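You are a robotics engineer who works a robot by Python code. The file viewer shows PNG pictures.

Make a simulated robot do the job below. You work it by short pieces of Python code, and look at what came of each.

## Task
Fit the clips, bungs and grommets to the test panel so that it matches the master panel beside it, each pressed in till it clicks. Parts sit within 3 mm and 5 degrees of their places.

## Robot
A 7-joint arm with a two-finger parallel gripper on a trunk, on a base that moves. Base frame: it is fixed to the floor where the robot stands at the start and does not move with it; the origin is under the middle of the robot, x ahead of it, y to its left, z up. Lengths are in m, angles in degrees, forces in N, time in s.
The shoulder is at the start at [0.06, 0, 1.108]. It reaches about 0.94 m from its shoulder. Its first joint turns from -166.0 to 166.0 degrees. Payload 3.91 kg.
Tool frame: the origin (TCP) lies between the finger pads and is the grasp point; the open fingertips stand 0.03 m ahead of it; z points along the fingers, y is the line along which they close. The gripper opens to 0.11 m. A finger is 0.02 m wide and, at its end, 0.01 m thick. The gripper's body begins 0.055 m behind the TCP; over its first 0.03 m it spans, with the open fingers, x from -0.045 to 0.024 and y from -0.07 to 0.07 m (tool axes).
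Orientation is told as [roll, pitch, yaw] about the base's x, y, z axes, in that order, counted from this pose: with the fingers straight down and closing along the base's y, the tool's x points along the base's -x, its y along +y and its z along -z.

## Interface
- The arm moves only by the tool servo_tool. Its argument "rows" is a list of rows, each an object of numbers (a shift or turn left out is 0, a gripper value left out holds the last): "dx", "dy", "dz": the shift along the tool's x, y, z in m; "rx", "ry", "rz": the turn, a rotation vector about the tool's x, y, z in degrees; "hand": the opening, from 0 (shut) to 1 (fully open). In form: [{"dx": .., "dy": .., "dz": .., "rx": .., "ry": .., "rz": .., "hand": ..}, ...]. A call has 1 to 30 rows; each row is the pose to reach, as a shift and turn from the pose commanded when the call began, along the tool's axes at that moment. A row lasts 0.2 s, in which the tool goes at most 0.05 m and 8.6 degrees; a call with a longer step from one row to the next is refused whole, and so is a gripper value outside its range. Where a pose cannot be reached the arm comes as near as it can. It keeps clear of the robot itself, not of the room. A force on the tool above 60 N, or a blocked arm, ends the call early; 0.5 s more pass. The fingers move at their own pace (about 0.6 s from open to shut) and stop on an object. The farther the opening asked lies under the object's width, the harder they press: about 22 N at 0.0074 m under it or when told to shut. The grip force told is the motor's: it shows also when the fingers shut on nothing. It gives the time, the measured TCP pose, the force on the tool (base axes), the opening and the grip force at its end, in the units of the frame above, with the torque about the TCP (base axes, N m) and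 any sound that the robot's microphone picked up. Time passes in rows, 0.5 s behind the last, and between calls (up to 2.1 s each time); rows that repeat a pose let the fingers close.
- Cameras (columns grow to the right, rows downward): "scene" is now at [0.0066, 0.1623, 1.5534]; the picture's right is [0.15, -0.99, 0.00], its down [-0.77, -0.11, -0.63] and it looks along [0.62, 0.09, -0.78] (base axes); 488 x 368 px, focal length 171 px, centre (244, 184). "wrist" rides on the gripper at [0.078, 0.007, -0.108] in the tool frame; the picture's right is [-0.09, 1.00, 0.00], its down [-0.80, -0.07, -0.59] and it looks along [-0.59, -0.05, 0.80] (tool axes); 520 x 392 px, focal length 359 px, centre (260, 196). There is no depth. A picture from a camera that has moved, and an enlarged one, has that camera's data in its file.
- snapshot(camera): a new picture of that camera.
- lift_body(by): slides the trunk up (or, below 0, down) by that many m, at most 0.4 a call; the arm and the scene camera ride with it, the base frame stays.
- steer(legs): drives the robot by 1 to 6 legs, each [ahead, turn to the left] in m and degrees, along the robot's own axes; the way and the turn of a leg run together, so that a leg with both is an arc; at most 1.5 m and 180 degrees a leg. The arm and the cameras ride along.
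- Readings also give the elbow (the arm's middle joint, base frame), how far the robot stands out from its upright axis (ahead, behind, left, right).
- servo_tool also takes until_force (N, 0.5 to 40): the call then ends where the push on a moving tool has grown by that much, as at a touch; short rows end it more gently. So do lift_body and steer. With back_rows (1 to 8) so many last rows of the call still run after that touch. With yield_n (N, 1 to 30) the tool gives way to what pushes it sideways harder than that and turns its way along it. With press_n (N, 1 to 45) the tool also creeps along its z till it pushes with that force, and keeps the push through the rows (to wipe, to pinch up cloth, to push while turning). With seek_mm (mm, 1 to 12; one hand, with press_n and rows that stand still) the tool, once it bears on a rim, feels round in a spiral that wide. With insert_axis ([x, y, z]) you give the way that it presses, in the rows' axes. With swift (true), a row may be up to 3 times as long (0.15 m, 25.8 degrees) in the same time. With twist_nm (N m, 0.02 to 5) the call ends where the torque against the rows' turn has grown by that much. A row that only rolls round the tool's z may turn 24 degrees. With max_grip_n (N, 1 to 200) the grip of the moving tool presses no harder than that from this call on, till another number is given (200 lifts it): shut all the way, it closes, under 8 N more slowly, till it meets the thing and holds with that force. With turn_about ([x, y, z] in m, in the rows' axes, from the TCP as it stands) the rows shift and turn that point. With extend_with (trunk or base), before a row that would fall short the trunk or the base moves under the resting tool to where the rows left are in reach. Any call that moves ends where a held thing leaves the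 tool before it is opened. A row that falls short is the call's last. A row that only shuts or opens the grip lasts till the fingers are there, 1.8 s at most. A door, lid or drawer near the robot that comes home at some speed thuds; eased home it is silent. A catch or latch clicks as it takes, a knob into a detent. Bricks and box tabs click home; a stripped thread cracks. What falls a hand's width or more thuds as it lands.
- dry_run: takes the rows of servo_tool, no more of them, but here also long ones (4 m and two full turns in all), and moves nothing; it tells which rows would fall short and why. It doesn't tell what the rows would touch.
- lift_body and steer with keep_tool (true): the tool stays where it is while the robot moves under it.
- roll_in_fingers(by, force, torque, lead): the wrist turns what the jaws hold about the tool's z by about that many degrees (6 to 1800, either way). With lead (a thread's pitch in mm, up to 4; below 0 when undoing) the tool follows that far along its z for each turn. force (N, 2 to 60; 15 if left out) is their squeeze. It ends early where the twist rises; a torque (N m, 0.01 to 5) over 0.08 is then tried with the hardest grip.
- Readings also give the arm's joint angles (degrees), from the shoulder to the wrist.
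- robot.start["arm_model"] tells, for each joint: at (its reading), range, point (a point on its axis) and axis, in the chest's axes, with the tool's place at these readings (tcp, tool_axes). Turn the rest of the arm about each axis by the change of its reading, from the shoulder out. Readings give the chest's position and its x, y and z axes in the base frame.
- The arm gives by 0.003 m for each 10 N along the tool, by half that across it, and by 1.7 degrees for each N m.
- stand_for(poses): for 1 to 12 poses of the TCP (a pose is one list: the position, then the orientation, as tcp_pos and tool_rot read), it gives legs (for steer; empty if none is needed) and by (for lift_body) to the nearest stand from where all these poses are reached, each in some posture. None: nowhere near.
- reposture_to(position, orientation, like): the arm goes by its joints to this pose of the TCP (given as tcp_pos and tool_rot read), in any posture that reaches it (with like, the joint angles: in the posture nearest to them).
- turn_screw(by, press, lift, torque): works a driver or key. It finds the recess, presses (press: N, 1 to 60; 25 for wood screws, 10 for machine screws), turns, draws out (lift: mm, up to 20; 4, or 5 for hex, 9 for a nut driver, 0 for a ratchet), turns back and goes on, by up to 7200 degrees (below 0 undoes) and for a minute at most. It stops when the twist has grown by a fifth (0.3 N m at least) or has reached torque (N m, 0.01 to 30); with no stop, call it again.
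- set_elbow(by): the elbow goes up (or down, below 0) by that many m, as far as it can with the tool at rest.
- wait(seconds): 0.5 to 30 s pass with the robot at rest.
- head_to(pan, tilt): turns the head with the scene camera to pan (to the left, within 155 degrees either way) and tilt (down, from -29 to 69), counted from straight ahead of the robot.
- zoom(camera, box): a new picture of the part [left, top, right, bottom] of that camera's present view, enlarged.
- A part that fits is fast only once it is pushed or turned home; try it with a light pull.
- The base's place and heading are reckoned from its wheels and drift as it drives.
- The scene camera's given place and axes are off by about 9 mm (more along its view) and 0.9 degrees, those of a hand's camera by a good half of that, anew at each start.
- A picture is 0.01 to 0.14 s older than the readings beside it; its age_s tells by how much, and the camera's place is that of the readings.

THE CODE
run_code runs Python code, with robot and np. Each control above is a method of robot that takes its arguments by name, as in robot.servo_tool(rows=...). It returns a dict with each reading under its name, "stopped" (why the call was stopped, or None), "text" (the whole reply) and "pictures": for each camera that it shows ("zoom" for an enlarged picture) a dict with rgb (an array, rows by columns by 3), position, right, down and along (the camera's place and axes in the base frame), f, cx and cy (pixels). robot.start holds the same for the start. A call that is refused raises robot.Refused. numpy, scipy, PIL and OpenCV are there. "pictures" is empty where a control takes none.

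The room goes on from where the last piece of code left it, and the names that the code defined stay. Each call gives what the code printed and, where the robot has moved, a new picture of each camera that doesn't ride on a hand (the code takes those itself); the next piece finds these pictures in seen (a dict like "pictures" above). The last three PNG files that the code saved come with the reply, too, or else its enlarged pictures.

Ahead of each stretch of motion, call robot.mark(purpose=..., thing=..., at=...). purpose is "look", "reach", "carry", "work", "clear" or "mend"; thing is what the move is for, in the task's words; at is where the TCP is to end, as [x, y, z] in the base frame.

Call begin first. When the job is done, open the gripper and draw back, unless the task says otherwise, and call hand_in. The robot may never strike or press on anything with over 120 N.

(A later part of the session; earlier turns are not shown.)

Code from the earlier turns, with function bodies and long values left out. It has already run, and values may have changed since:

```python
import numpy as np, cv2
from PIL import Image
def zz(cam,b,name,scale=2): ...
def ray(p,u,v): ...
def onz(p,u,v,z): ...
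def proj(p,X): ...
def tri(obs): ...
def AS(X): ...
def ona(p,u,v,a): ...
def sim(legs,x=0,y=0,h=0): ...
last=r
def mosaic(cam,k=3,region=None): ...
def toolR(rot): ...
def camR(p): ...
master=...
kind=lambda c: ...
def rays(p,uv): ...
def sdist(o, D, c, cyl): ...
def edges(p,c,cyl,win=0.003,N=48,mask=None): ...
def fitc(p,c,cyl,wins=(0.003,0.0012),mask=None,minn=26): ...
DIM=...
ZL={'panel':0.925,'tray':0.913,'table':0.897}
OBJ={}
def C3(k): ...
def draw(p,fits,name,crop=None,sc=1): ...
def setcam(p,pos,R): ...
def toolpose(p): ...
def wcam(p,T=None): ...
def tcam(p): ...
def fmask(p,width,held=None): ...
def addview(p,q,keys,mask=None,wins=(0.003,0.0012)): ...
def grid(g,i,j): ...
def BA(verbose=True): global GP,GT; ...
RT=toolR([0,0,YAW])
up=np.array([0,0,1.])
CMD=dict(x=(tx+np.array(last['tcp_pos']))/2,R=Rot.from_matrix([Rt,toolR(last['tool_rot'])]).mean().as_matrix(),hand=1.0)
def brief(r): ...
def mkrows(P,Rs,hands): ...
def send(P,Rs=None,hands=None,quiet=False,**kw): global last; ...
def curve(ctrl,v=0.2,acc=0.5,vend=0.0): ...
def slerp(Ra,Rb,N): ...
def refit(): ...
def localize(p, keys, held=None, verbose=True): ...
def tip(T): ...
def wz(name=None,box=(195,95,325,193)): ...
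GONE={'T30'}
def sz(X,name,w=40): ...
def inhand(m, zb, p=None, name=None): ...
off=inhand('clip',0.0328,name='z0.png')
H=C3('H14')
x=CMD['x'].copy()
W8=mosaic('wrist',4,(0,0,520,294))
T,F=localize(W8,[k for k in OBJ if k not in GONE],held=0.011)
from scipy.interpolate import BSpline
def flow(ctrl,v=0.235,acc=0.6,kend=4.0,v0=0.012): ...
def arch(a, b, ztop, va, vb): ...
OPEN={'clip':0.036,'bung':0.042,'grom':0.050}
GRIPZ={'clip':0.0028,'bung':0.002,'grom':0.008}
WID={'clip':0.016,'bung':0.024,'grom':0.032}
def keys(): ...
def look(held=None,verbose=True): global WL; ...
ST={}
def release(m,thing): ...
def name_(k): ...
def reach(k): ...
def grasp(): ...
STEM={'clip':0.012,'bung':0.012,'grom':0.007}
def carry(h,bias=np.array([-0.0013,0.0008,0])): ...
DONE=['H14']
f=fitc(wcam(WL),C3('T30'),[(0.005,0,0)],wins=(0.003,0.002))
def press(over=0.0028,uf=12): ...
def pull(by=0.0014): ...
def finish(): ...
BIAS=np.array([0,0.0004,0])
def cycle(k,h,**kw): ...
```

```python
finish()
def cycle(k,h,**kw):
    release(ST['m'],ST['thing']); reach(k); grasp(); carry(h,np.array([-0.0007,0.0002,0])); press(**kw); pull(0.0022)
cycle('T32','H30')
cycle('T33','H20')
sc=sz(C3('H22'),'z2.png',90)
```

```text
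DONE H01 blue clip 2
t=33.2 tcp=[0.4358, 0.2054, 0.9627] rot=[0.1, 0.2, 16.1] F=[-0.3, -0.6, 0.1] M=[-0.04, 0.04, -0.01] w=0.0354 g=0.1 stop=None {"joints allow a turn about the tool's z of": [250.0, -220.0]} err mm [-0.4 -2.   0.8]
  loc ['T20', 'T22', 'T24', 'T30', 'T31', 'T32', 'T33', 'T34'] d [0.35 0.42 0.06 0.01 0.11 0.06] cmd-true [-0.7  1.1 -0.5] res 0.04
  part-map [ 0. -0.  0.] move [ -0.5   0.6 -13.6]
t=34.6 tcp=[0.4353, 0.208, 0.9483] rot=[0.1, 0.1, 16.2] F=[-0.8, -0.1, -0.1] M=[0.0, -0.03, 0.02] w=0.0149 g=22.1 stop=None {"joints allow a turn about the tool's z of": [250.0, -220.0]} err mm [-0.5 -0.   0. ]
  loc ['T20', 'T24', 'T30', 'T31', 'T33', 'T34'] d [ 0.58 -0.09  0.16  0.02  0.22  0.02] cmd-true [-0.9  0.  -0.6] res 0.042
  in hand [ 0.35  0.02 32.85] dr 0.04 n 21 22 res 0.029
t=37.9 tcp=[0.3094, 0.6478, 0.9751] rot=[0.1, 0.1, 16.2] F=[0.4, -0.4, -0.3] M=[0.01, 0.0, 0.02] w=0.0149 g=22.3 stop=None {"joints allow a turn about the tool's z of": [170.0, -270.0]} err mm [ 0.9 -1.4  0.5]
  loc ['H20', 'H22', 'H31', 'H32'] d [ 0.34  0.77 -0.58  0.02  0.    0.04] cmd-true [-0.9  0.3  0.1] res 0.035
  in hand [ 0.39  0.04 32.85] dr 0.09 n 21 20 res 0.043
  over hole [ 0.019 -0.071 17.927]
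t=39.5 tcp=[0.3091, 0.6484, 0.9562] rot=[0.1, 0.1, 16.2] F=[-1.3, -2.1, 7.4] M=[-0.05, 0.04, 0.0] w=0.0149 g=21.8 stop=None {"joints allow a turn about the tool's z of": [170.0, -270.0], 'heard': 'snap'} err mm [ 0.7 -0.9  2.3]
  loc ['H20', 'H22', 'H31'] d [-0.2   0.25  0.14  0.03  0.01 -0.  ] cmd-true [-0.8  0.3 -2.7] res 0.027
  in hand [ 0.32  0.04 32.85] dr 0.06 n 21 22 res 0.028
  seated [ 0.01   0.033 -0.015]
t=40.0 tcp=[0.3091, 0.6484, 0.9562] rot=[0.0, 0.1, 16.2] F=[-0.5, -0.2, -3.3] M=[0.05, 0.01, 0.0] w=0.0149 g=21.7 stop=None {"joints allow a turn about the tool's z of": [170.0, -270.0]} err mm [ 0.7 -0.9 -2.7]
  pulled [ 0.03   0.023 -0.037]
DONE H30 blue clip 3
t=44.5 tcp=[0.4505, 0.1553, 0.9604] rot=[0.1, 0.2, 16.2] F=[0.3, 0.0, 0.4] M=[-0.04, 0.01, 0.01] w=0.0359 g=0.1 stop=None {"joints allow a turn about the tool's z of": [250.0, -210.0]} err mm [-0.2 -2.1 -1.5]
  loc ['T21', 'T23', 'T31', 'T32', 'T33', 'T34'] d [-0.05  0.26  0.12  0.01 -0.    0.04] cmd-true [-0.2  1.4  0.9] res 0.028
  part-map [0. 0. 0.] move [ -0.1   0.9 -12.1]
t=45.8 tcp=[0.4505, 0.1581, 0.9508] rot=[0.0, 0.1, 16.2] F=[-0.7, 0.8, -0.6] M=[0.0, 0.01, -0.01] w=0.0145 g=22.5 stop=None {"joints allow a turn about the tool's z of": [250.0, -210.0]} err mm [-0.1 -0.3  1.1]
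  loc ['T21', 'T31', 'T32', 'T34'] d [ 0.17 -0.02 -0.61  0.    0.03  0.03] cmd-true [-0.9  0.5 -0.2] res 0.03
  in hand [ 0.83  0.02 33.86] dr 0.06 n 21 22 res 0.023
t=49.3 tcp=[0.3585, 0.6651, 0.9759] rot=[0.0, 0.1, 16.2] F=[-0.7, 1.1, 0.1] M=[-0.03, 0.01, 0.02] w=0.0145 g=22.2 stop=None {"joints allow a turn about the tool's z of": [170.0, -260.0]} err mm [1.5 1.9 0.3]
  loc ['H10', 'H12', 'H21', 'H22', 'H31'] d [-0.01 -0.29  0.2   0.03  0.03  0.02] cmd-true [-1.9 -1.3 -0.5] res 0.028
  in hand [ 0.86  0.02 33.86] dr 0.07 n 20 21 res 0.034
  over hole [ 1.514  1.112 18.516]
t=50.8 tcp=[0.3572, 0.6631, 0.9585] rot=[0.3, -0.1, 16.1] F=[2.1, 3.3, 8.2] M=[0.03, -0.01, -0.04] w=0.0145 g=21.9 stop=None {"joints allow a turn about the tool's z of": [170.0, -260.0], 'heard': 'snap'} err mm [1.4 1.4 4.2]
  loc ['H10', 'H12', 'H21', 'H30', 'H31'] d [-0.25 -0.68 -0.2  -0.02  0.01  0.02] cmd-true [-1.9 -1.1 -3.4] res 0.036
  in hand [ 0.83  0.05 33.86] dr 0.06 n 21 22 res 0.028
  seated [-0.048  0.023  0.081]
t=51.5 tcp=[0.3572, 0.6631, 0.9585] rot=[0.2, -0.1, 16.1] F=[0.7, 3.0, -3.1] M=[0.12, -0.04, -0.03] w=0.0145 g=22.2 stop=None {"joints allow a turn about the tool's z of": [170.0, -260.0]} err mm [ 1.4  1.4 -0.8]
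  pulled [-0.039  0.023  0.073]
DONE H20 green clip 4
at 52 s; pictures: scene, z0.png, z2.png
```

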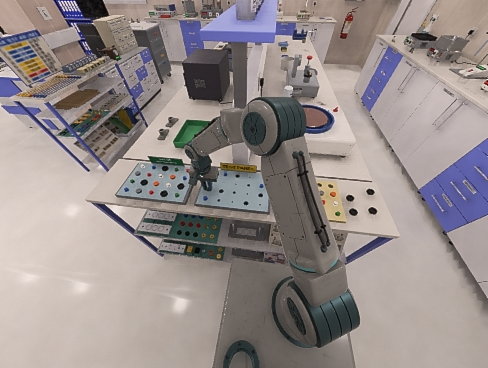

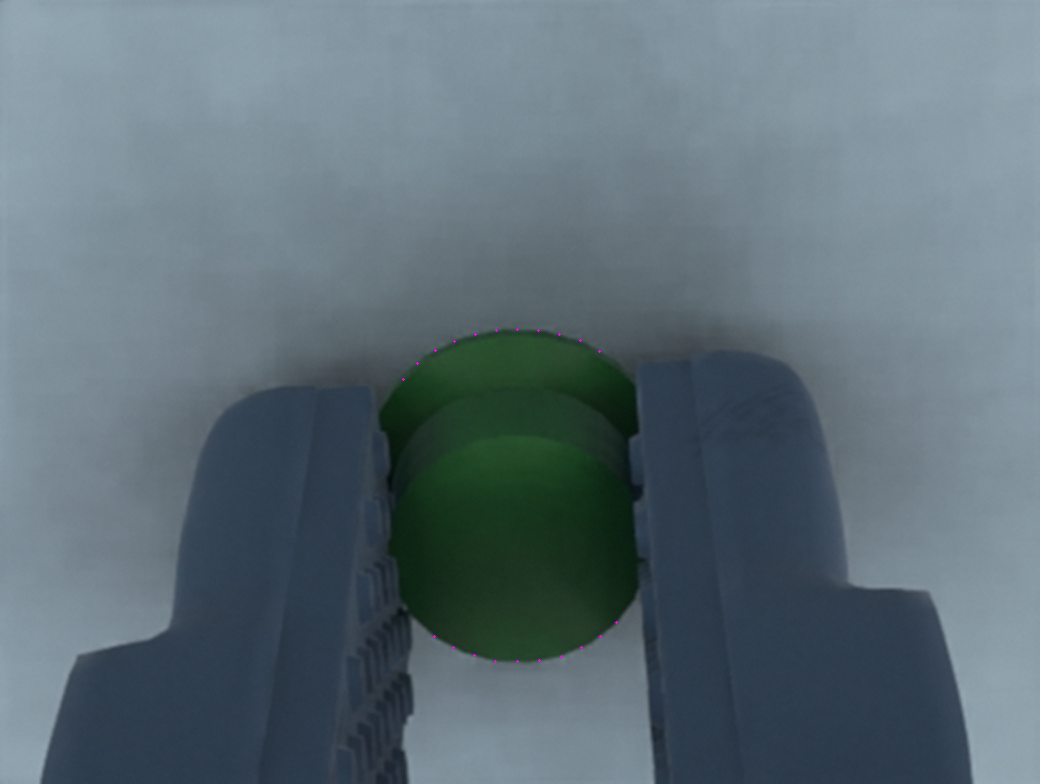

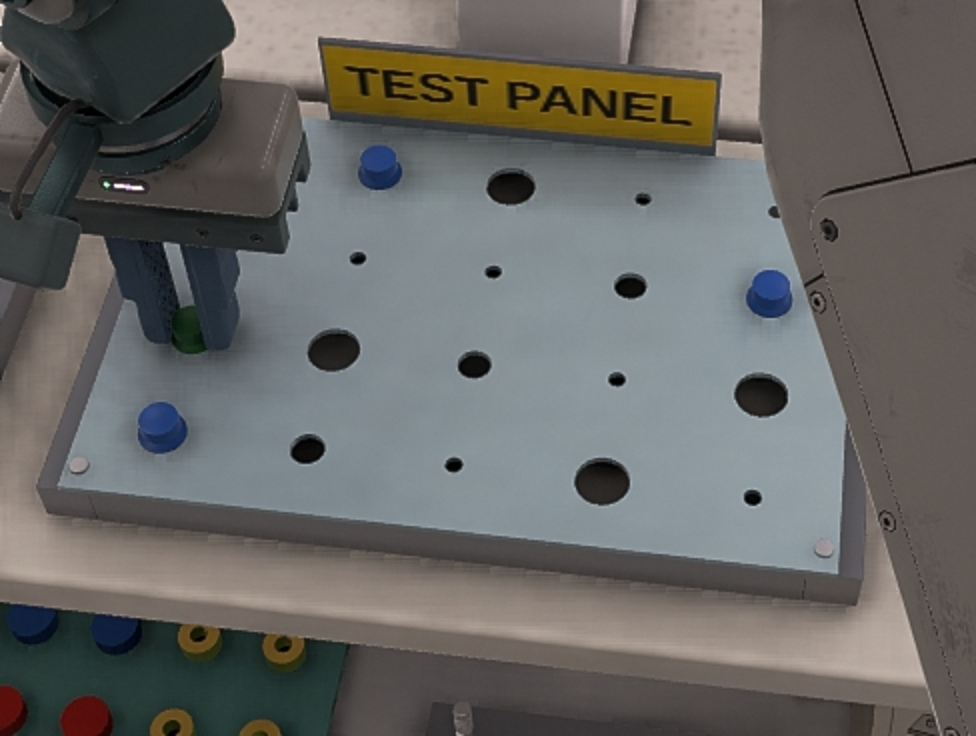

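```python
print(last['joint angles'],last['elbow'])
cycle('T34','H34'); print(last['joint angles'],last['elbow'])
cycle('T20','H03'); print(last['joint angles'],last['elbow'])
sc=sz(C3('H22'),'z2.png',90)
```

```text
[-28.2, 41.3, 23.6, 94.8, -20.6, 48.1, 59.4] [0.272, 0.3878, 1.3703]
t=56.2 tcp=[0.4668, 0.108, 0.9617] rot=[0.0, -0.2, 16.3] F=[0.2, 0.4, 0.0] M=[-0.03, -0.01, -0.03] w=0.0358 g=0.0 stop=None {"joints allow a turn about the tool's z of": [260.0, -200.0]} err mm [ 1.7  0.5 -0.2]
  loc ['T22', 'T24', 'T32', 'T33', 'T34'] d [-0.23 -0.47  0.29  0.11  0.14 -0.06] cmd-true [-1.4  0.2 -0. ] res 0.027
  part-map [-0.1  0.   0. ] move [ -1.4  -0.3 -13.1]
t=57.5 tcp=[0.4642, 0.1078, 0.9478] rot=[-0.1, -0.1, 16.2] F=[-1.0, -0.6, 1.1] M=[-0.03, -0.01, -0.04] w=0.0146 g=21.9 stop=None {"joints allow a turn about the tool's z of": [260.0, -200.0]} err mm [ 0.5  0.6 -1. ]
  loc ['T22', 'T32', 'T33'] d [ 0.14  0.19  1.07  0.05  0.03 -0.03] cmd-true [-0.5 -0.4  0.3] res 0.024
  in hand [-0.57  0.05 32.35] dr 0.04 n 21 22 res 0.021
t=60.2 tcp=[0.3737, 0.4171, 0.9742] rot=[0.0, -0.1, 16.2] F=[0.1, 0.8, -0.4] M=[0.01, 0.02, 0.02] w=0.0146 g=22.8 stop=None {"joints allow a turn about the tool's z of": [210.0, -260.0]} err mm [-0.4 -1.2  0.1]
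  loc ['T20', 'H22', 'H23', 'T30', 'H33'] d [ 0.27 -0.07  0.61 -0.08  0.06 -0.04] cmd-true [-0.   0.5 -0.5] res 0.029
  in hand [-0.55  0.05 32.35] dr 0.08 n 21 20 res 0.042
  over hole [-0.734 -0.079 18.512]
t=61.7 tcp=[0.3744, 0.4178, 0.9557] rot=[-0.1, 0.0, 16.1] F=[-3.8, -1.2, 10.3] M=[-0.04, 0.13, 0.01] w=0.0146 g=22.5 stop=None {"joints allow a turn about the tool's z of": [210.0, -260.0], 'heard': 'snap'} err mm [-0.4 -0.8  2.9]
  loc ['T20', 'H23', 'T30', 'H33'] d [ 0.2  -0.06  0.34 -0.02  0.05  0.02] cmd-true [ 0.1  0.5 -3.7] res 0.028
  in hand [-0.59  0.06 32.35] dr 0.04 n 21 22 res 0.022
  seated [-0.185  0.022  0.391]
t=62.3 tcp=[0.3744, 0.4178, 0.9557] rot=[-0.1, 0.0, 16.1] F=[-3.7, -0.9, -4.8] M=[0.04, 0.03, -0.01] w=0.0146 g=21.8 stop=None {"joints allow a turn about the tool's z of": [210.0, -260.0]} err mm [-0.4 -0.8 -2.1]
  pulled [-0.183  0.026  0.399]
DONE H34 green clip 5
[-0.5, 22.6, 25.8, 130.3, -19.1, 30.7, 40.1] [0.2504, 0.2495, 1.4475]
t=65.2 tcp=[0.4563, 0.3191, 0.9613] rot=[-0.1, 0.0, 16.1] F=[0.2, 1.1, -0.3] M=[-0.03, 0.03, 0.05] w=0.0357 g=0.1 stop=None {"joints allow a turn about the tool's z of": [230.0, -240.0]} err mm [ 0.9 -2.  -0.6]
  loc ['T10', 'T12', 'T20', 'T21', 'T22', 'T30', 'T31'] d [-0.1   0.02 -0.08 -0.06  0.13 -0.  ] cmd-true [-1.5  1.3  1.1] res 0.04
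  part-map [-0. -0.  0.] move [ -1.5   1.  -12. ]
t=66.5 tcp=[0.4531, 0.3201, 0.9487] rot=[-0.2, 0.0, 16.1] F=[0.3, 0.1, -0.1] M=[-0.02, 0.0, -0.01] w=0.0149 g=21.8 stop=None {"joints allow a turn about the tool's z of": [230.0, -240.0]} err mm [-0.9 -2.  -1.2]
  loc ['T21', 'T22', 'T30', 'T31'] d [-0.2   0.52  0.24  0.    0.01 -0.04] cmd-true [-0.4  1.1  1. ] res 0.029
  in hand [-1.17  0.09 32.79] dr 0.04 n 21 22 res 0.037
t=68.9 tcp=[0.5012, 0.5179, 0.975] rot=[-0.2, 0.0, 16.1] F=[-0.1, 0.5, -0.1] M=[0.01, 0.02, -0.03] w=0.0149 g=22.5 stop=None {"joints allow a turn about the tool's z of": [190.0, -240.0]} err mm [0.1 0.5 0.4]
  loc ['H02', 'H04', 'H13', 'H14'] d [ 0.38 -0.4   0.1   0.06 -0.01  0.01] cmd-true [-0.2 -0.8 -0. ] res 0.058
  in hand [-1.11  0.07 32.79] dr 0.08 n 21 21 res 0.038
  over hole [-0.252  0.962 18.012]
t=70.5 tcp=[0.5014, 0.5163, 0.958] rot=[-0.1, -0.1, 16.2] F=[-1.0, 1.3, 7.6] M=[0.05, 0.04, -0.01] w=0.0149 g=22.2 stop=None {"joints allow a turn about the tool's z of": [200.0, -240.0], 'heard': 'snap'} err mm [-0.2 -0.2  4.3]
  loc ['H02', 'H04', 'H12', 'H13', 'H14'] d [ 0.5   1.02 -0.78  0.08 -0.01 -0.  ] cmd-true [-0.1 -0.7 -3. ] res 0.056
  in hand [-1.17  0.06 32.79] dr 0.05 n 21 22 res 0.027
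  seated [-0.089  0.044  0.148]
t=71.0 tcp=[0.5014, 0.5163, 0.958] rot=[-0.1, 0.0, 16.2] F=[-0.9, 2.6, -1.6] M=[0.05, -0.01, 0.01] w=0.0149 g=21.8 stop=None {"joints allow a turn about the tool's z of": [200.0, -240.0]} err mm [-0.2 -0.2 -0.7]
  pulled [-0.088  0.048  0.152]
DONE H03 green clip 6
[-6.4, 39.5, 23.0, 98.2, -20.0, 46.4, 37.6] [0.3259, 0.2961, 1.3805]
at 71 s; pictures: scene, z0.png, z2.png
```

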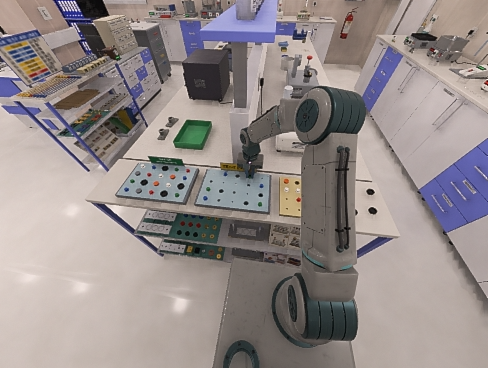

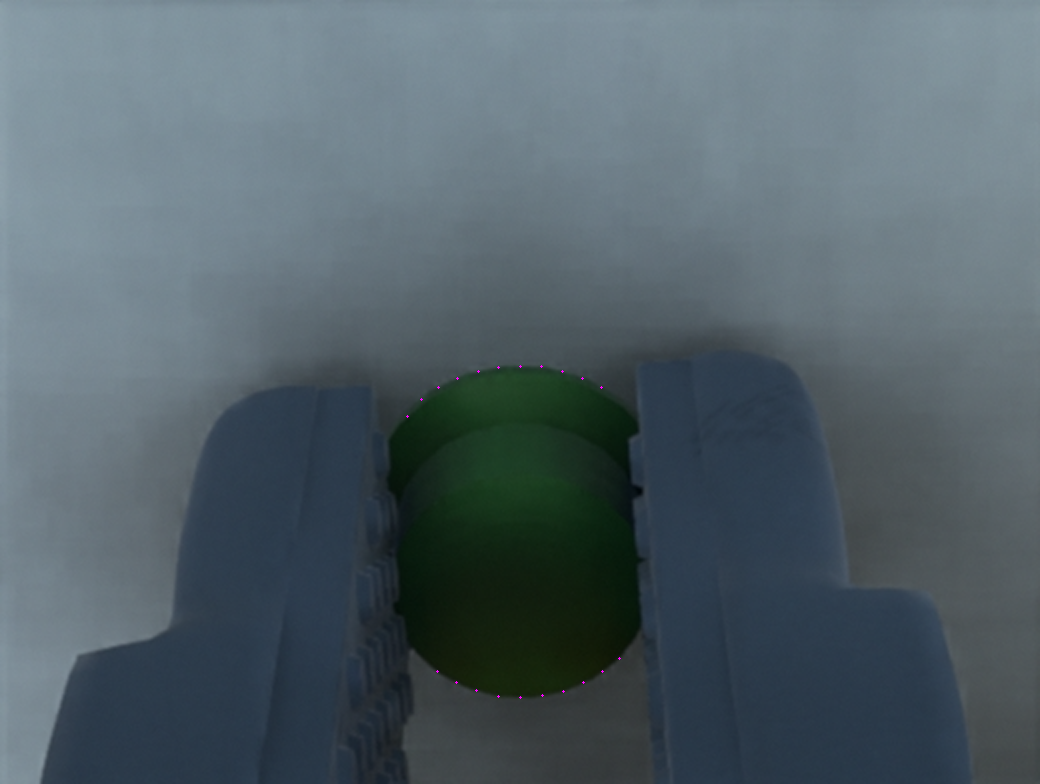

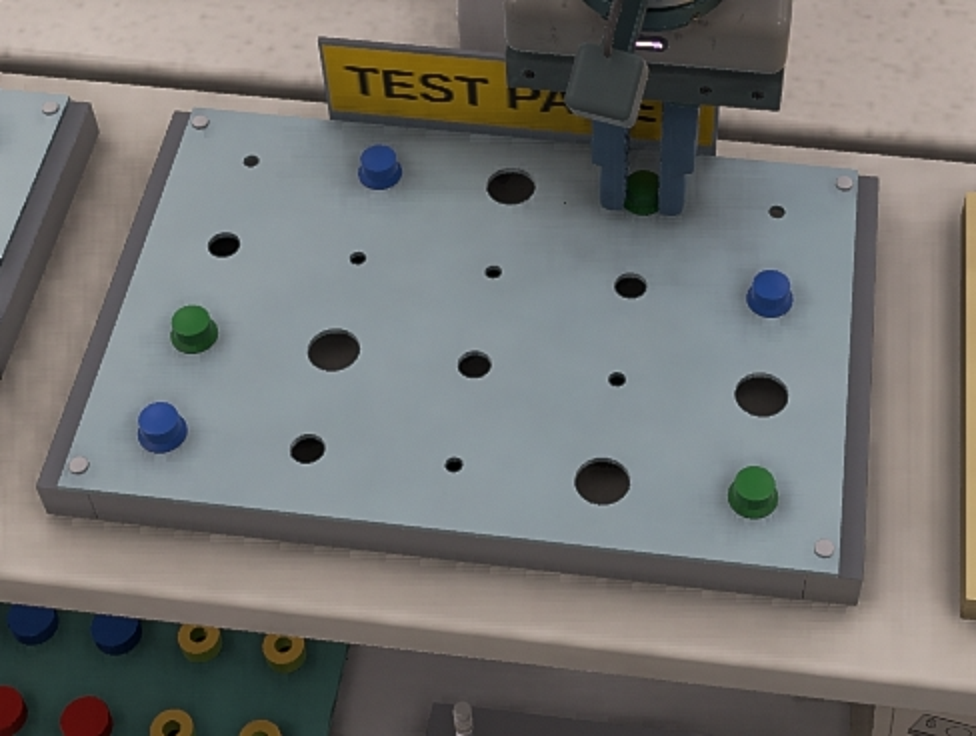

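```python
PB={'0':0.0029,'1':0.0026,'2':0.0023,'3':0.0021}
def cycle(k,h,**kw):
    release(ST['m'],ST['thing']); reach(k); grasp(); carry(h,np.array([-0.0007,0.0,0])); press(**kw); pull(PB[h[1]])
def brief(r): 
    extra={k:v for k,v in r.items() if k not in('stopped','text','t','tcp_pos','tool_rot','ft_force','moment','width','grip_force','joint angles','elbow','trunk travel left (down, up)','robot x, y, heading','stands out','chest position','chest axes','head pan, tilt','pictures',"joints allow a turn about the tool's z of")}
    return f"t={r['t']} tcp={r['tcp_pos']} rot={r['tool_rot']} F={r['ft_force']} w={r['width']} g={r['grip_force']} stop={r['stopped']} {extra or ''}"
cycle('T21','H04',uf=14); cycle('T22','H11',uf=14); cycle('T23','H32',uf=14); print(last['joint angles'],last['elbow'])
sc=sz(C3('H22'),'z2.png',90)
```

```text
t=74.0 tcp=[0.4725, 0.2713, 0.9624] rot=[0.0, 0.0, 16.2] F=[-0.3, 0.4, -0.7] w=0.0356 g=0.2 stop=None  err mm [2.6 0.1 0.5]
  loc ['T11', 'T13', 'T20', 'T21', 'T22', 'T23', 'T31', 'T32'] d [-0.58  0.23  0.4  -0.03  0.19 -0.03] cmd-true [-2.2 -0.8 -0.5] res 0.04
  part-map [-0.  0.  0.] move [ -2.1  -1.2 -13.6]
t=75.4 tcp=[0.4687, 0.2691, 0.9474] rot=[-0.1, 0.0, 16.1] F=[-0.5, 0.4, 0.0] w=0.0148 g=22.1 stop=None  err mm [ 1.  -0.9 -0.9]
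  loc ['T20', 'T22', 'T23', 'T30', 'T31', 'T32'] d [-0.71  0.18  0.71  0.07  0.05 -0.  ] cmd-true [-1.   0.3  0.4] res 0.025
  in hand [-1.74 -0.01 31.88] dr 0.09 n 20 21 res 0.017
t=77.8 tcp=[0.5182, 0.4583, 0.9743] rot=[-0.1, 0.0, 16.2] F=[0.8, -0.1, 0.6] w=0.0148 g=22.2 stop=None  err mm [ 1.  -1.2  0.7]
  loc ['T00', 'H03', 'H14'] d [ 0.2   0.02 -1.    0.   -0.01 -0.05] cmd-true [-1.2  1.1  0.7] res 0.046
  in hand [-1.7   0.06 31.88] dr 0.1 n 21 20 res 0.053
  over hole [ 0.043 -1.157 17.332]
t=79.3 tcp=[0.5178, 0.4582, 0.956] rot=[-0.2, 0.0, 16.1] F=[0.2, -0.8, 5.6] w=0.0148 g=22.1 stop=None {'heard': 'snap'} err mm [ 1.  -2.4  2.5]
  loc ['H03', 'H13', 'H14'] d [-0.05  0.42 -0.33  0.01 -0.01 -0.05] cmd-true [-1.2  1.  -1.8] res 0.052
  in hand [-1.77 -0.01 31.88] dr 0.09 n 20 21 res 0.014
  seated [ 0.111  0.021 -0.314]
t=79.9 tcp=[0.5178, 0.4582, 0.956] rot=[-0.2, 0.1, 16.1] F=[1.0, -2.0, -8.2] w=0.0148 g=22.4 stop=None  err mm [ 1.  -2.4 -3.2]
  pulled [ 0.1    0.033 -0.298]
DONE H04 red clip 7
t=83.6 tcp=[0.4841, 0.2192, 0.9614] rot=[-0.1, 0.0, 16.1] F=[0.2, 0.1, -0.6] w=0.0359 g=0.1 stop=None  err mm [-0.2 -2.  -0.5]
  loc ['T10', 'T12', 'T14', 'T20', 'T21', 'T22', 'T23', 'T24', 'T32', 'T33'] d [0.06 0.51 0.24 0.04 0.09 0.02] cmd-true [-0.4  0.9  0.3] res 0.061
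  part-map [-0.  0.  0.] move [ -0.4   0.5 -12.8]
t=85.3 tcp=[0.484, 0.2221, 0.9483] rot=[-0.1, 0.0, 16.1] F=[0.2, -0.2, -0.7] w=0.0148 g=22.0 stop=None  err mm [ 0.1  0.4 -0.8]
  loc ['T10', 'T20', 'T21', 'T23', 'T24', 'T31', 'T32', 'T33'] d [ 0.82 -0.98  0.78 -0.    0.38  0.01] cmd-true [-0.4 -0.  -0.2] res 0.063
  in hand [ 0.11  0.04 33.28] dr 0.03 n 21 22 res 0.027
t=88.6 tcp=[0.4225, 0.6189, 0.9761] rot=[-0.2, 0.0, 16.1] F=[0.3, 0.1, 0.5] w=0.0148 g=22.0 stop=None  err mm [ 1.5 -0.1  1.1]
  loc ['H00', 'H03', 'H10', 'H12', 'H13', 'H22'] d [ 0.25  0.37 -0.03  0.14  0.1   0.07] cmd-true [-1.4 -0.5 -0.8] res 0.045
  in hand [ 0.17  0.07 33.28] dr 0.05 n 21 21 res 0.045
  over hole [ 0.693  0.352 18.794]
t=90.2 tcp=[0.4211, 0.6182, 0.9569] rot=[-0.1, 0.0, 16.1] F=[1.4, -1.0, 9.4] w=0.0148 g=22.1 stop=None {'heard': 'snap'} err mm [ 0.7 -0.3  3.5]
  loc ['H00', 'H03', 'H10', 'H12', 'H21', 'H22'] d [-0.07  0.16 -0.03  0.08  0.02 -0.  ] cmd-true [-1.1 -0.5 -3.9] res 0.049
  in hand [ 0.13  0.02 33.28] dr 0.02 n 21 22 res 0.021
  seated [-0.172  0.067  0.336]
t=90.7 tcp=[0.4211, 0.6182, 0.9569] rot=[-0.1, 0.0, 16.1] F=[1.9, 3.7, -0.6] w=0.0148 g=22.3 stop=None  err mm [ 0.7 -0.3 -1.9]
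  pulled [-0.161  0.05   0.341]
Traceback (most recent call last):
  File "code23", line 7, in <module>
    cycle('T21','H04',uf=14); cycle('T22','H11',uf=14); cycle('T23','H32',uf=14); print(last['joint angles'],last['elbow'])
                              ~~~~~^^^^^^^^^^^^^^^^^^^
  File "code23", line 3, in cycle
    release(ST['m'],ST['thing']); reach(k); grasp(); carry(h,np.array([-0.0007,0.0,0])); press(**kw); pull(PB[h[1]])
                                                                                                      ~~~~^^^^^^^^^^
  File "code20", line 17, in pull
    assert abs(e[2]-ST['e'][2])<0.4 and r['ft_force'][2]<-1.5 and not r.get('heard'),'check the pull'
           ^^^^^^^^^^^^^^^^^^^^^^^^^^^^^^^^^^^^^^^^^^^^^^^^^^^^^^^^^^^^^^^^^^^^^^^^^
AssertionError: check the pull
at 91 s; pictures: scene, z0.png
```

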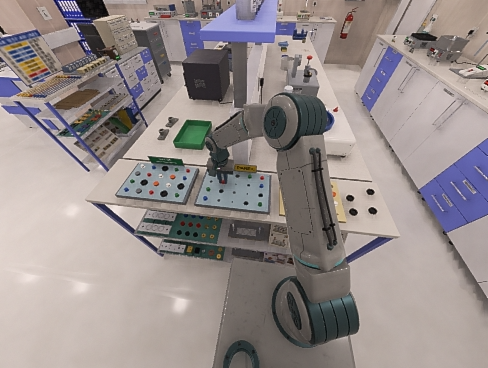

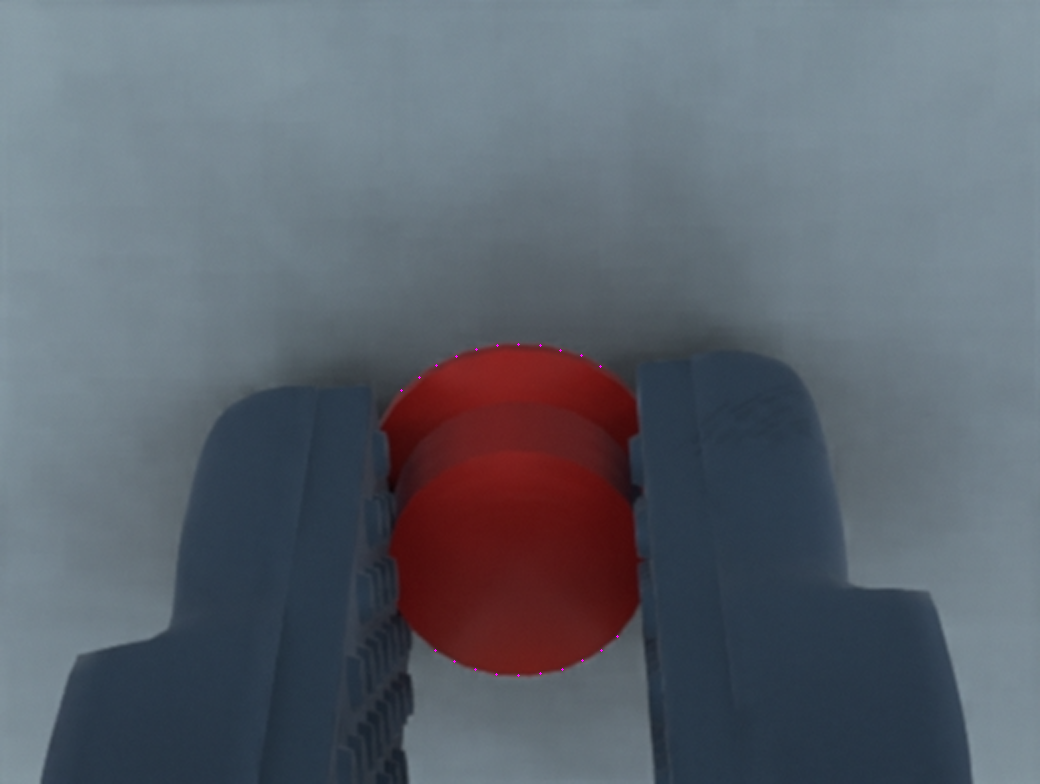

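```python
def pull(by=None,F_=4.5):
    m,h=ST['m'],ST['h']; H=C3(h); x=CMD['x'].copy()
    dist=np.linalg.norm(x[:2]-[0.083,0.188]); kk=np.interp(dist,[0.37,0.5,0.6],[2.9,2.15,1.85])
    dz=float(np.clip((last['ft_force'][2]+F_)/kk,1,14))/1000
    r=send([x+up*dz*0.8,x+up*dz])
    T,F=look(WID[m]/2+0.003,False); e=AS((T[0]+T[1]@ST['off']-H)*1000); print('  pulled',e)
    assert abs(e[2]-ST['e'][2])<0.4 and r['ft_force'][2]<-1.4 and not r.get('heard'),'check the pull'
    finish()
pull()
cycle('T23','H32',uf=14); cycle('T24','H23',uf=14); print(last['joint angles'],last['elbow'])
sc=sz(C3('H22'),'z2.png',90)
```

```text
t=91.3 tcp=[0.4211, 0.6183, 0.9569] rot=[-0.1, 0.1, 16.1] F=[1.8, 1.6, -8.1] w=0.0148 g=21.7 stop=None  err mm [ 0.7 -0.2 -3.9]
  pulled [-0.178  0.05   0.345]
DONE H11 red clip 8
t=96.1 tcp=[0.4994, 0.1699, 0.9624] rot=[-0.2, 0.1, 16.1] F=[0.3, 0.2, 0.0] w=0.0358 g=0.1 stop=None  err mm [ 0.7 -1.4  0.5]
  loc ['T11', 'T13', 'T21', 'T22', 'T23', 'T24', 'T33', 'T34'] d [-0.27 -0.06 -0.3  -0.01  0.12 -0.01] cmd-true [-0.2  1.1 -0.5] res 0.054
  part-map [-0.  0.  0.] move [ -0.2   0.8 -13.6]
t=97.4 tcp=[0.4994, 0.1721, 0.9492] rot=[-0.2, 0.1, 16.2] F=[-0.4, 0.1, 0.0] w=0.0148 g=21.9 stop=None  err mm [0.9 0.1 0.9]
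  loc ['T11', 'T21', 'T22', 'T24', 'T33', 'T34'] d [ 0.64 -0.24 -0.49  0.03  0.48 -0.05] cmd-true [-1.4  0.2 -0.4] res 0.054
  in hand [ 1.18  0.02 32.59] dr 0.06 n 21 22 res 0.016
t=100.5 tcp=[0.3431, 0.5338, 0.9758] rot=[-0.2, 0.1, 16.1] F=[0.5, 0.2, -0.4] w=0.0148 g=22.5 stop=None  err mm [ 0.6 -0.1  1.4]
  loc ['H20', 'H21', 'H22', 'H24', 'H31', 'H33'] d [ 0.07  0.74 -0.42  0.04  0.    0.01] cmd-true [-1.3 -1.2 -0.9] res 0.03
  in hand [ 1.19  0.03 32.59] dr 0.05 n 20 21 res 0.029
  over hole [ 0.85   0.981 18.916]
t=102.1 tcp=[0.3422, 0.5343, 0.9562] rot=[-0.1, -0.1, 16.1] F=[1.2, 1.5, 11.7] w=0.0148 g=21.8 stop=None {'heard': 'snap'} err mm [0.2 1.5 3.6]
  loc ['H21', 'H22', 'H24', 'H31', 'H33'] d [ 0.64 -0.21 -0.02  0.07 -0.01  0.01] cmd-true [-1.1 -1.1 -3.9] res 0.033
  in hand [ 1.16  0.06 32.59] dr 0.04 n 21 22 res 0.021
  seated [-0.04   0.033  0.17 ]
t=102.7 tcp=[0.3422, 0.5343, 0.9562] rot=[-0.1, 0.0, 16.1] F=[0.9, 3.6, -7.2] w=0.0148 g=21.8 stop=None  err mm [ 0.2  1.5 -2.8]
  pulled [-0.05   0.023  0.19 ]
DONE H32 red clip 9
t=107.5 tcp=[0.5138, 0.1205, 0.9628] rot=[-0.1, -0.1, 16.1] F=[0.3, 0.6, 0.0] w=0.0357 g=0.1 stop=None  err mm [ 0.7 -0.9  0.9]
  loc ['T12', 'T14', 'T22', 'T23', 'T24', 'T34'] d [-0.22  0.17  0.52  0.05  0.03 -0.06] cmd-true [-0.3  0.8 -1.7] res 0.046
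  part-map [0.1 0.  0. ] move [ -0.2   0.4 -14.7]
t=108.8 tcp=[0.5128, 0.1201, 0.949] rot=[-0.1, -0.1, 16.1] F=[0.6, -0.1, 0.3] w=0.0145 g=22.0 stop=None  err mm [-0.1 -1.7  1.9]
  loc ['T22', 'T23', 'T33', 'T34', 'Gb'] d [-0.27 -0.51 -0.15  0.09  0.09 -0.  ] cmd-true [-0.5  1.6 -1.1] res 0.027
  in hand [-0.11 -0.   32.13] dr 0.17 n 17 18 res 0.026
t=111.9 tcp=[0.406, 0.4907, 0.975] rot=[-0.1, 0.0, 16.1] F=[0.0, 0.6, 0.8] w=0.0145 g=22.2 stop=None  err mm [0.  0.9 1.1]
  loc ['H11', 'H12', 'H13', 'H22', 'H24', 'H34'] d [ 0.55 -0.19 -0.39  0.01 -0.05 -0.  ] cmd-true [-1.  -0.6 -0. ] res 0.035
  in hand [-0.06  0.01 32.13] dr 0.17 n 19 19 res 0.035
  over hole [ 0.46   0.436 18.027]
t=113.5 tcp=[0.4059, 0.4903, 0.9551] rot=[0.0, -0.1, 16.1] F=[0.1, 1.7, 4.5] w=0.0145 g=21.7 stop=None {'heard': 'snap'} err mm [0.2 1.  2. ]
  loc ['H12', 'H22', 'H24', 'H33', 'H34'] d [ 0.47 -0.05 -0.01  0.06 -0.06 -0.01] cmd-true [-1.2 -0.6 -2.3] res 0.04
  in hand [-0.2  -0.1  32.13] dr 0.14 n 16 14 res 0.069
  seated [ 0.296  0.006 -0.528]
t=113.9 tcp=[0.4059, 0.4903, 0.9551] rot=[0.0, -0.1, 16.1] F=[1.5, 3.6, -1.6] w=0.0145 g=22.0 stop=None  err mm [ 0.2  1.  -1.6]
  pulled [ 0.298  0.007 -0.519]
DONE H23 white clip 10
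[-5.7, 30.4, 27.1, 117.4, -22.5, 37.0, 46.7] [0.283, 0.2821, 1.4212]
at 114 s; pictures: scene, z0.png, z2.png
```

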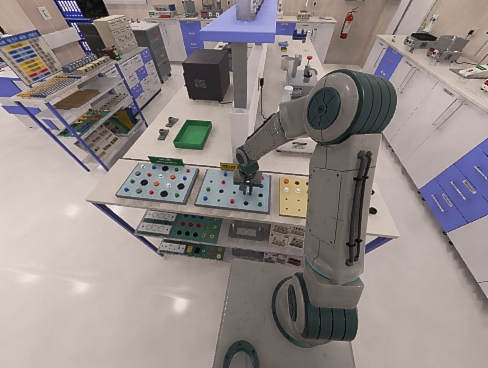

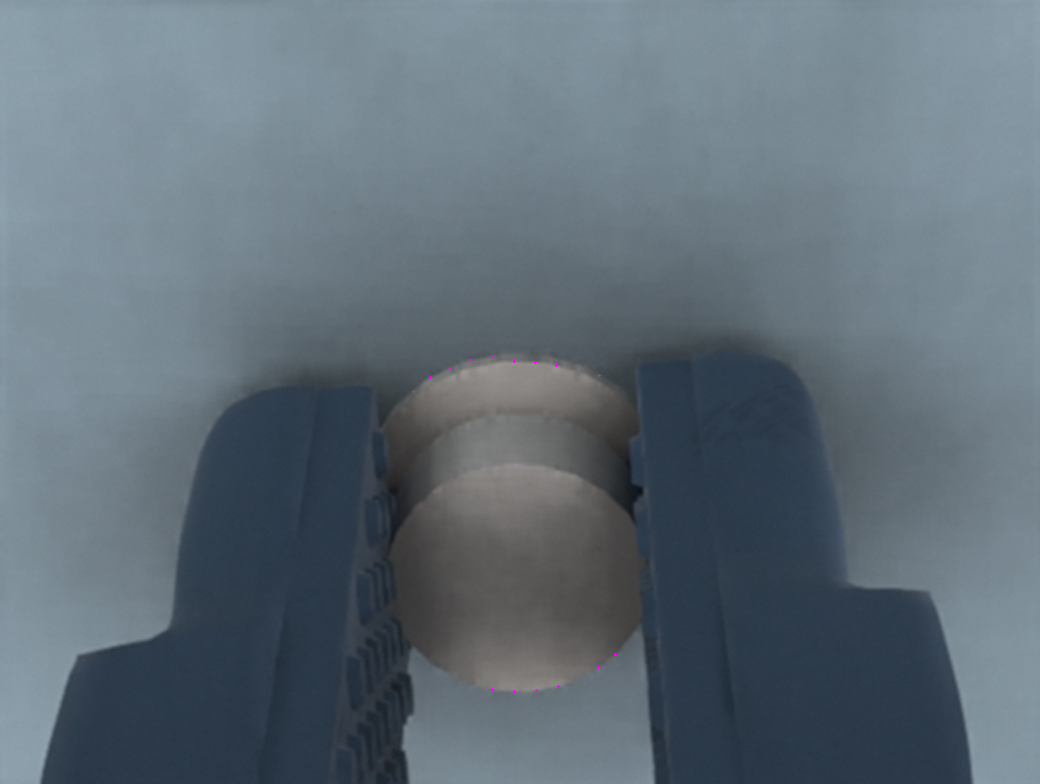

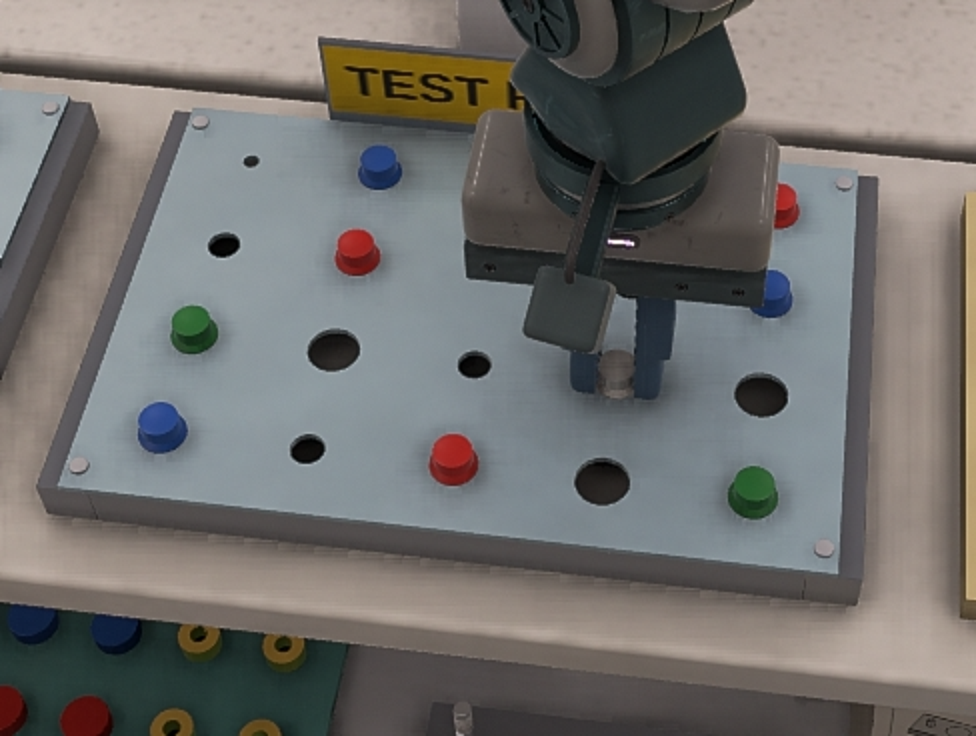

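```python
def keys(): return [k for k in OBJ if k not in GONE and (k==ST.get('k') or not(OBJ[k]['m']=='clip' and (OBJ[k].get('col')=='white' or k in('H00','H12','H23'))))]
cycle('T10','H00',uf=14); cycle('T11','H12',uf=14); print(last['joint angles'],last['elbow'])
sc=sz(C3('H22'),'z2.png',90)
```

```text
t=117.1 tcp=[0.5047, 0.3345, 0.9628] rot=[-0.1, 0.0, 16.1] F=[-0.4, -0.2, 0.4] w=0.0357 g=0.1 stop=None  err mm [ 1.2 -0.5  0.9]
  loc ['T00', 'T02', 'T10', 'T12', 'T20', 'T21'] d [-0.58  0.44 -0.71  0.07 -0.08  0.04] cmd-true [-1.1 -0.   0.4] res 0.041
  part-map [0.1 0.  0. ] move [ -1.   -0.5 -12.7]
t=118.4 tcp=[0.5028, 0.3348, 0.9488] rot=[-0.1, -0.1, 16.2] F=[-0.2, 0.1, -0.2] w=0.0145 g=21.5 stop=None  err mm [ 0.4  0.3 -0.4]
  loc ['T02', 'T12', 'T20', 'T21'] d [-0.08 -0.7   0.25  0.03 -0.04 -0.04] cmd-true [-0.5 -0.2 -0. ] res 0.03
  in hand [-0.31  0.01 33.17] dr 0.07 n 18 17 res 0.039
t=121.4 tcp=[0.4527, 0.6896, 0.9753] rot=[-0.1, -0.1, 16.1] F=[0.2, 0.8, 0.2] w=0.0145 g=22.0 stop=None  err mm [ 0.7 -0.8  0.4]
  loc ['H01', 'H02', 'H10', 'H11'] d [-0.17  0.21 -0.33 -0.02 -0.02  0.06] cmd-true [-1.1 -0.2 -0.4] res 0.047
  in hand [-0.23  0.02 33.17] dr 0.1 n 19 20 res 0.022
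  over hole [ 0.497  0.019 18.449]
t=122.8 tcp=[0.4519, 0.6895, 0.9569] rot=[0.0, -0.1, 16.2] F=[0.7, -0.7, 7.0] w=0.0145 g=22.2 stop=None {'heard': 'snap'} err mm [ 0.4 -0.8  3.2]
  loc ['H01', 'H10', 'H11'] d [ 0.24  0.11 -0.06 -0.   -0.03  0.  ] cmd-true [-1.1 -0.1 -3.3] res 0.054
  in hand [-0.31  0.01 33.17] dr 0.07 n 14 12 res 0.058
  seated [-0.072  0.005  0.016]
t=123.4 tcp=[0.4519, 0.6895, 0.9569] rot=[0.0, -0.1, 16.2] F=[-1.4, 1.4, -6.2] w=0.0145 g=21.7 stop=None  err mm [ 0.4 -0.8 -3. ]
  pulled [-0.071 -0.004  0.02 ]
DONE H00 white clip 11
t=128.0 tcp=[0.5193, 0.2852, 0.962] rot=[-0.1, 0.0, 16.2] F=[-0.5, -0.3, 0.0] w=0.0358 g=0.1 stop=None  err mm [1.4 0.1 0.1]
  loc ['T01', 'T03', 'T10', 'T11', 'T12', 'T13', 'T21', 'T22'] d [-0.71  0.09  0.29  0.09 -0.07  0.03] cmd-true [-0.8 -0.6 -1. ] res 0.037
  part-map [0.1 0.  0. ] move [ -0.8  -1.  -14. ]
t=129.3 tcp=[0.5179, 0.2833, 0.9484] rot=[-0.1, 0.0, 16.1] F=[0.0, -0.7, -0.2] w=0.0147 g=21.8 stop=None  err mm [ 0.8 -0.7  0.6]
  loc ['T03', 'T10', 'T12', 'T13', 'T20', 'T21', 'T22'] d [-0.52  0.15  0.04  0.12 -0.05 -0.01] cmd-true [-0.7 -0.  -0.9] res 0.027
  in hand [-0.54 -0.33 32.61] dr 0.07 n 14 15 res 0.066
t=132.0 tcp=[0.438, 0.5606, 0.9743] rot=[-0.1, -0.1, 16.1] F=[0.1, -0.1, -0.4] w=0.0147 g=21.9 stop=None  err mm [ 1.1 -0.9 -0.1]
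  loc ['H01', 'H04', 'H11', 'H13', 'H14', 'H22'] d [0.15 0.05 0.11 0.06 0.03 0.06] cmd-true [-2.2  0.8  0.5] res 0.047
  in hand [-0.41  0.06 32.61] dr 0.11 n 15 15 res 0.037
  over hole [ 1.181 -0.725 17.502]
t=133.6 tcp=[0.438, 0.5607, 0.9561] rot=[-0.1, -0.1, 16.1] F=[0.3, -1.9, 4.2] w=0.0147 g=21.9 stop=None {'heard': 'snap'} err mm [ 2.5 -1.2  2. ]
  loc ['H04', 'H11', 'H13', 'H22'] d [-0.31  0.22 -0.1   0.04  0.03  0.  ] cmd-true [-2.2  0.6 -2.3] res 0.041
  in hand [-0.61 -0.   32.61] dr -0.03 n 15 16 res 0.136
  seated [ 0.041  0.066 -0.037]
t=134.1 tcp=[0.438, 0.5607, 0.9562] rot=[-0.2, -0.1, 16.1] F=[1.0, -2.8, -4.3] w=0.0147 g=21.8 stop=None  err mm [ 2.5 -1.2 -2. ]
  pulled [ 0.045  0.05  -0.046]
DONE H12 white clip 12
[-12.5, 37.9, 25.5, 102.3, -22.3, 44.7, 48.3] [0.3042, 0.3238, 1.3841]
at 134 s; pictures: scene, z0.png, z2.png
```

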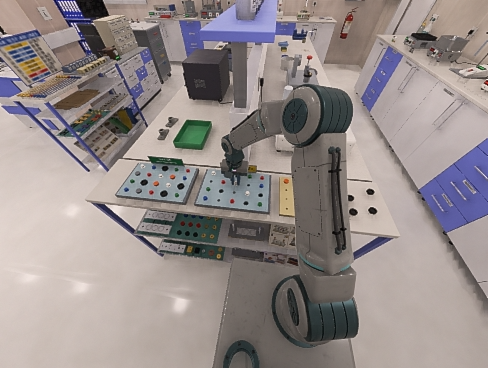

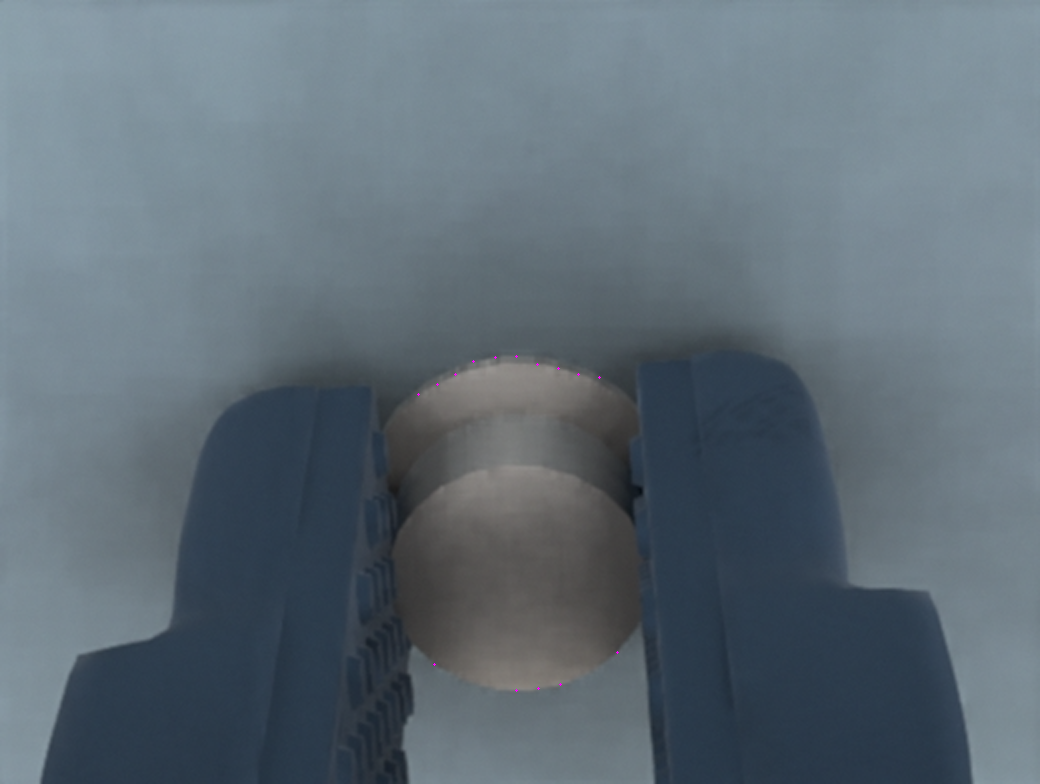

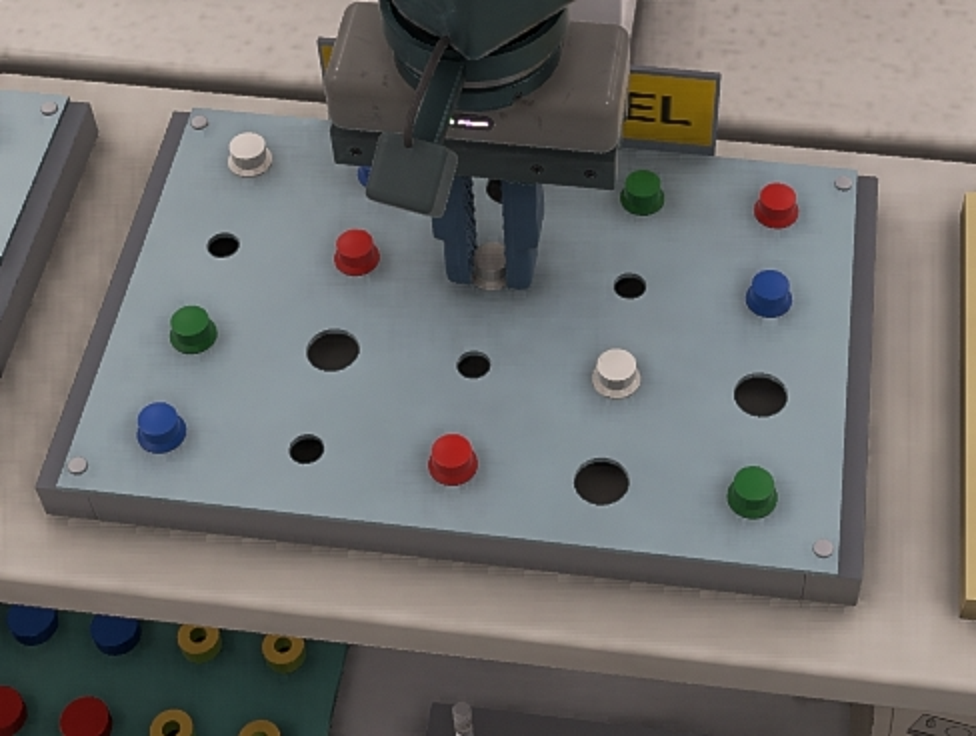

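```python
GRIPZ['bung']=0.0025
release(ST['m'],ST['thing']); reach('T00'); grasp(); carry('H13',np.array([-0.001,0,0]))
sc=sz(tip(ST['T']),'z2.png',40)
```

```text
t=137.5 tcp=[0.5526, 0.3484, 0.9622] rot=[-0.1, 0.1, 16.1] F=[0.6, -0.2, 0.2] w=0.0415 g=0.1 stop=None  err mm [ 1.1 -0.5  0.6]
  loc ['T00', 'T01', 'T02', 'T10', 'T11'] d [ 0.72 -0.07 -0.07  0.01 -0.01 -0.02] cmd-true [-1.8  0.4 -0.3] res 0.035
  part-map [-0.  0.  0.] move [ -1.8   0.  -13.3]
t=138.7 tcp=[0.5512, 0.3495, 0.9493] rot=[-0.1, 0.1, 16.1] F=[-1.3, 0.6, 0.0] w=0.0225 g=22.6 stop=None  err mm [1.5 0.6 1.1]
  loc ['T01', 'T02', 'T10', 'T11'] d [-0.45 -0.64  0.66 -0.03 -0.01 -0.01] cmd-true [-1.1 -0.  -0.9] res 0.034
  in hand [-0.59  0.02 33.06] dr 0.03 n 24 25 res 0.029
t=140.9 tcp=[0.4532, 0.5034, 0.9751] rot=[-0.1, 0.1, 16.1] F=[0.4, -0.4, 0.0] w=0.0225 g=22.4 stop=None  err mm [-0.1 -0.2  0.3]
  loc ['H01', 'H03', 'H14', 'H24'] d [ 0.42  0.25 -0.78  0.06  0.03  0.04] cmd-true [-0.8 -0.4 -0.1] res 0.057
  in hand [-0.57  0.   33.06] dr 0.08 n 28 28 res 0.027
  over hole [-0.109  0.393 18.088]
at 141 s; pictures: scene, z0.png, z2.png
```

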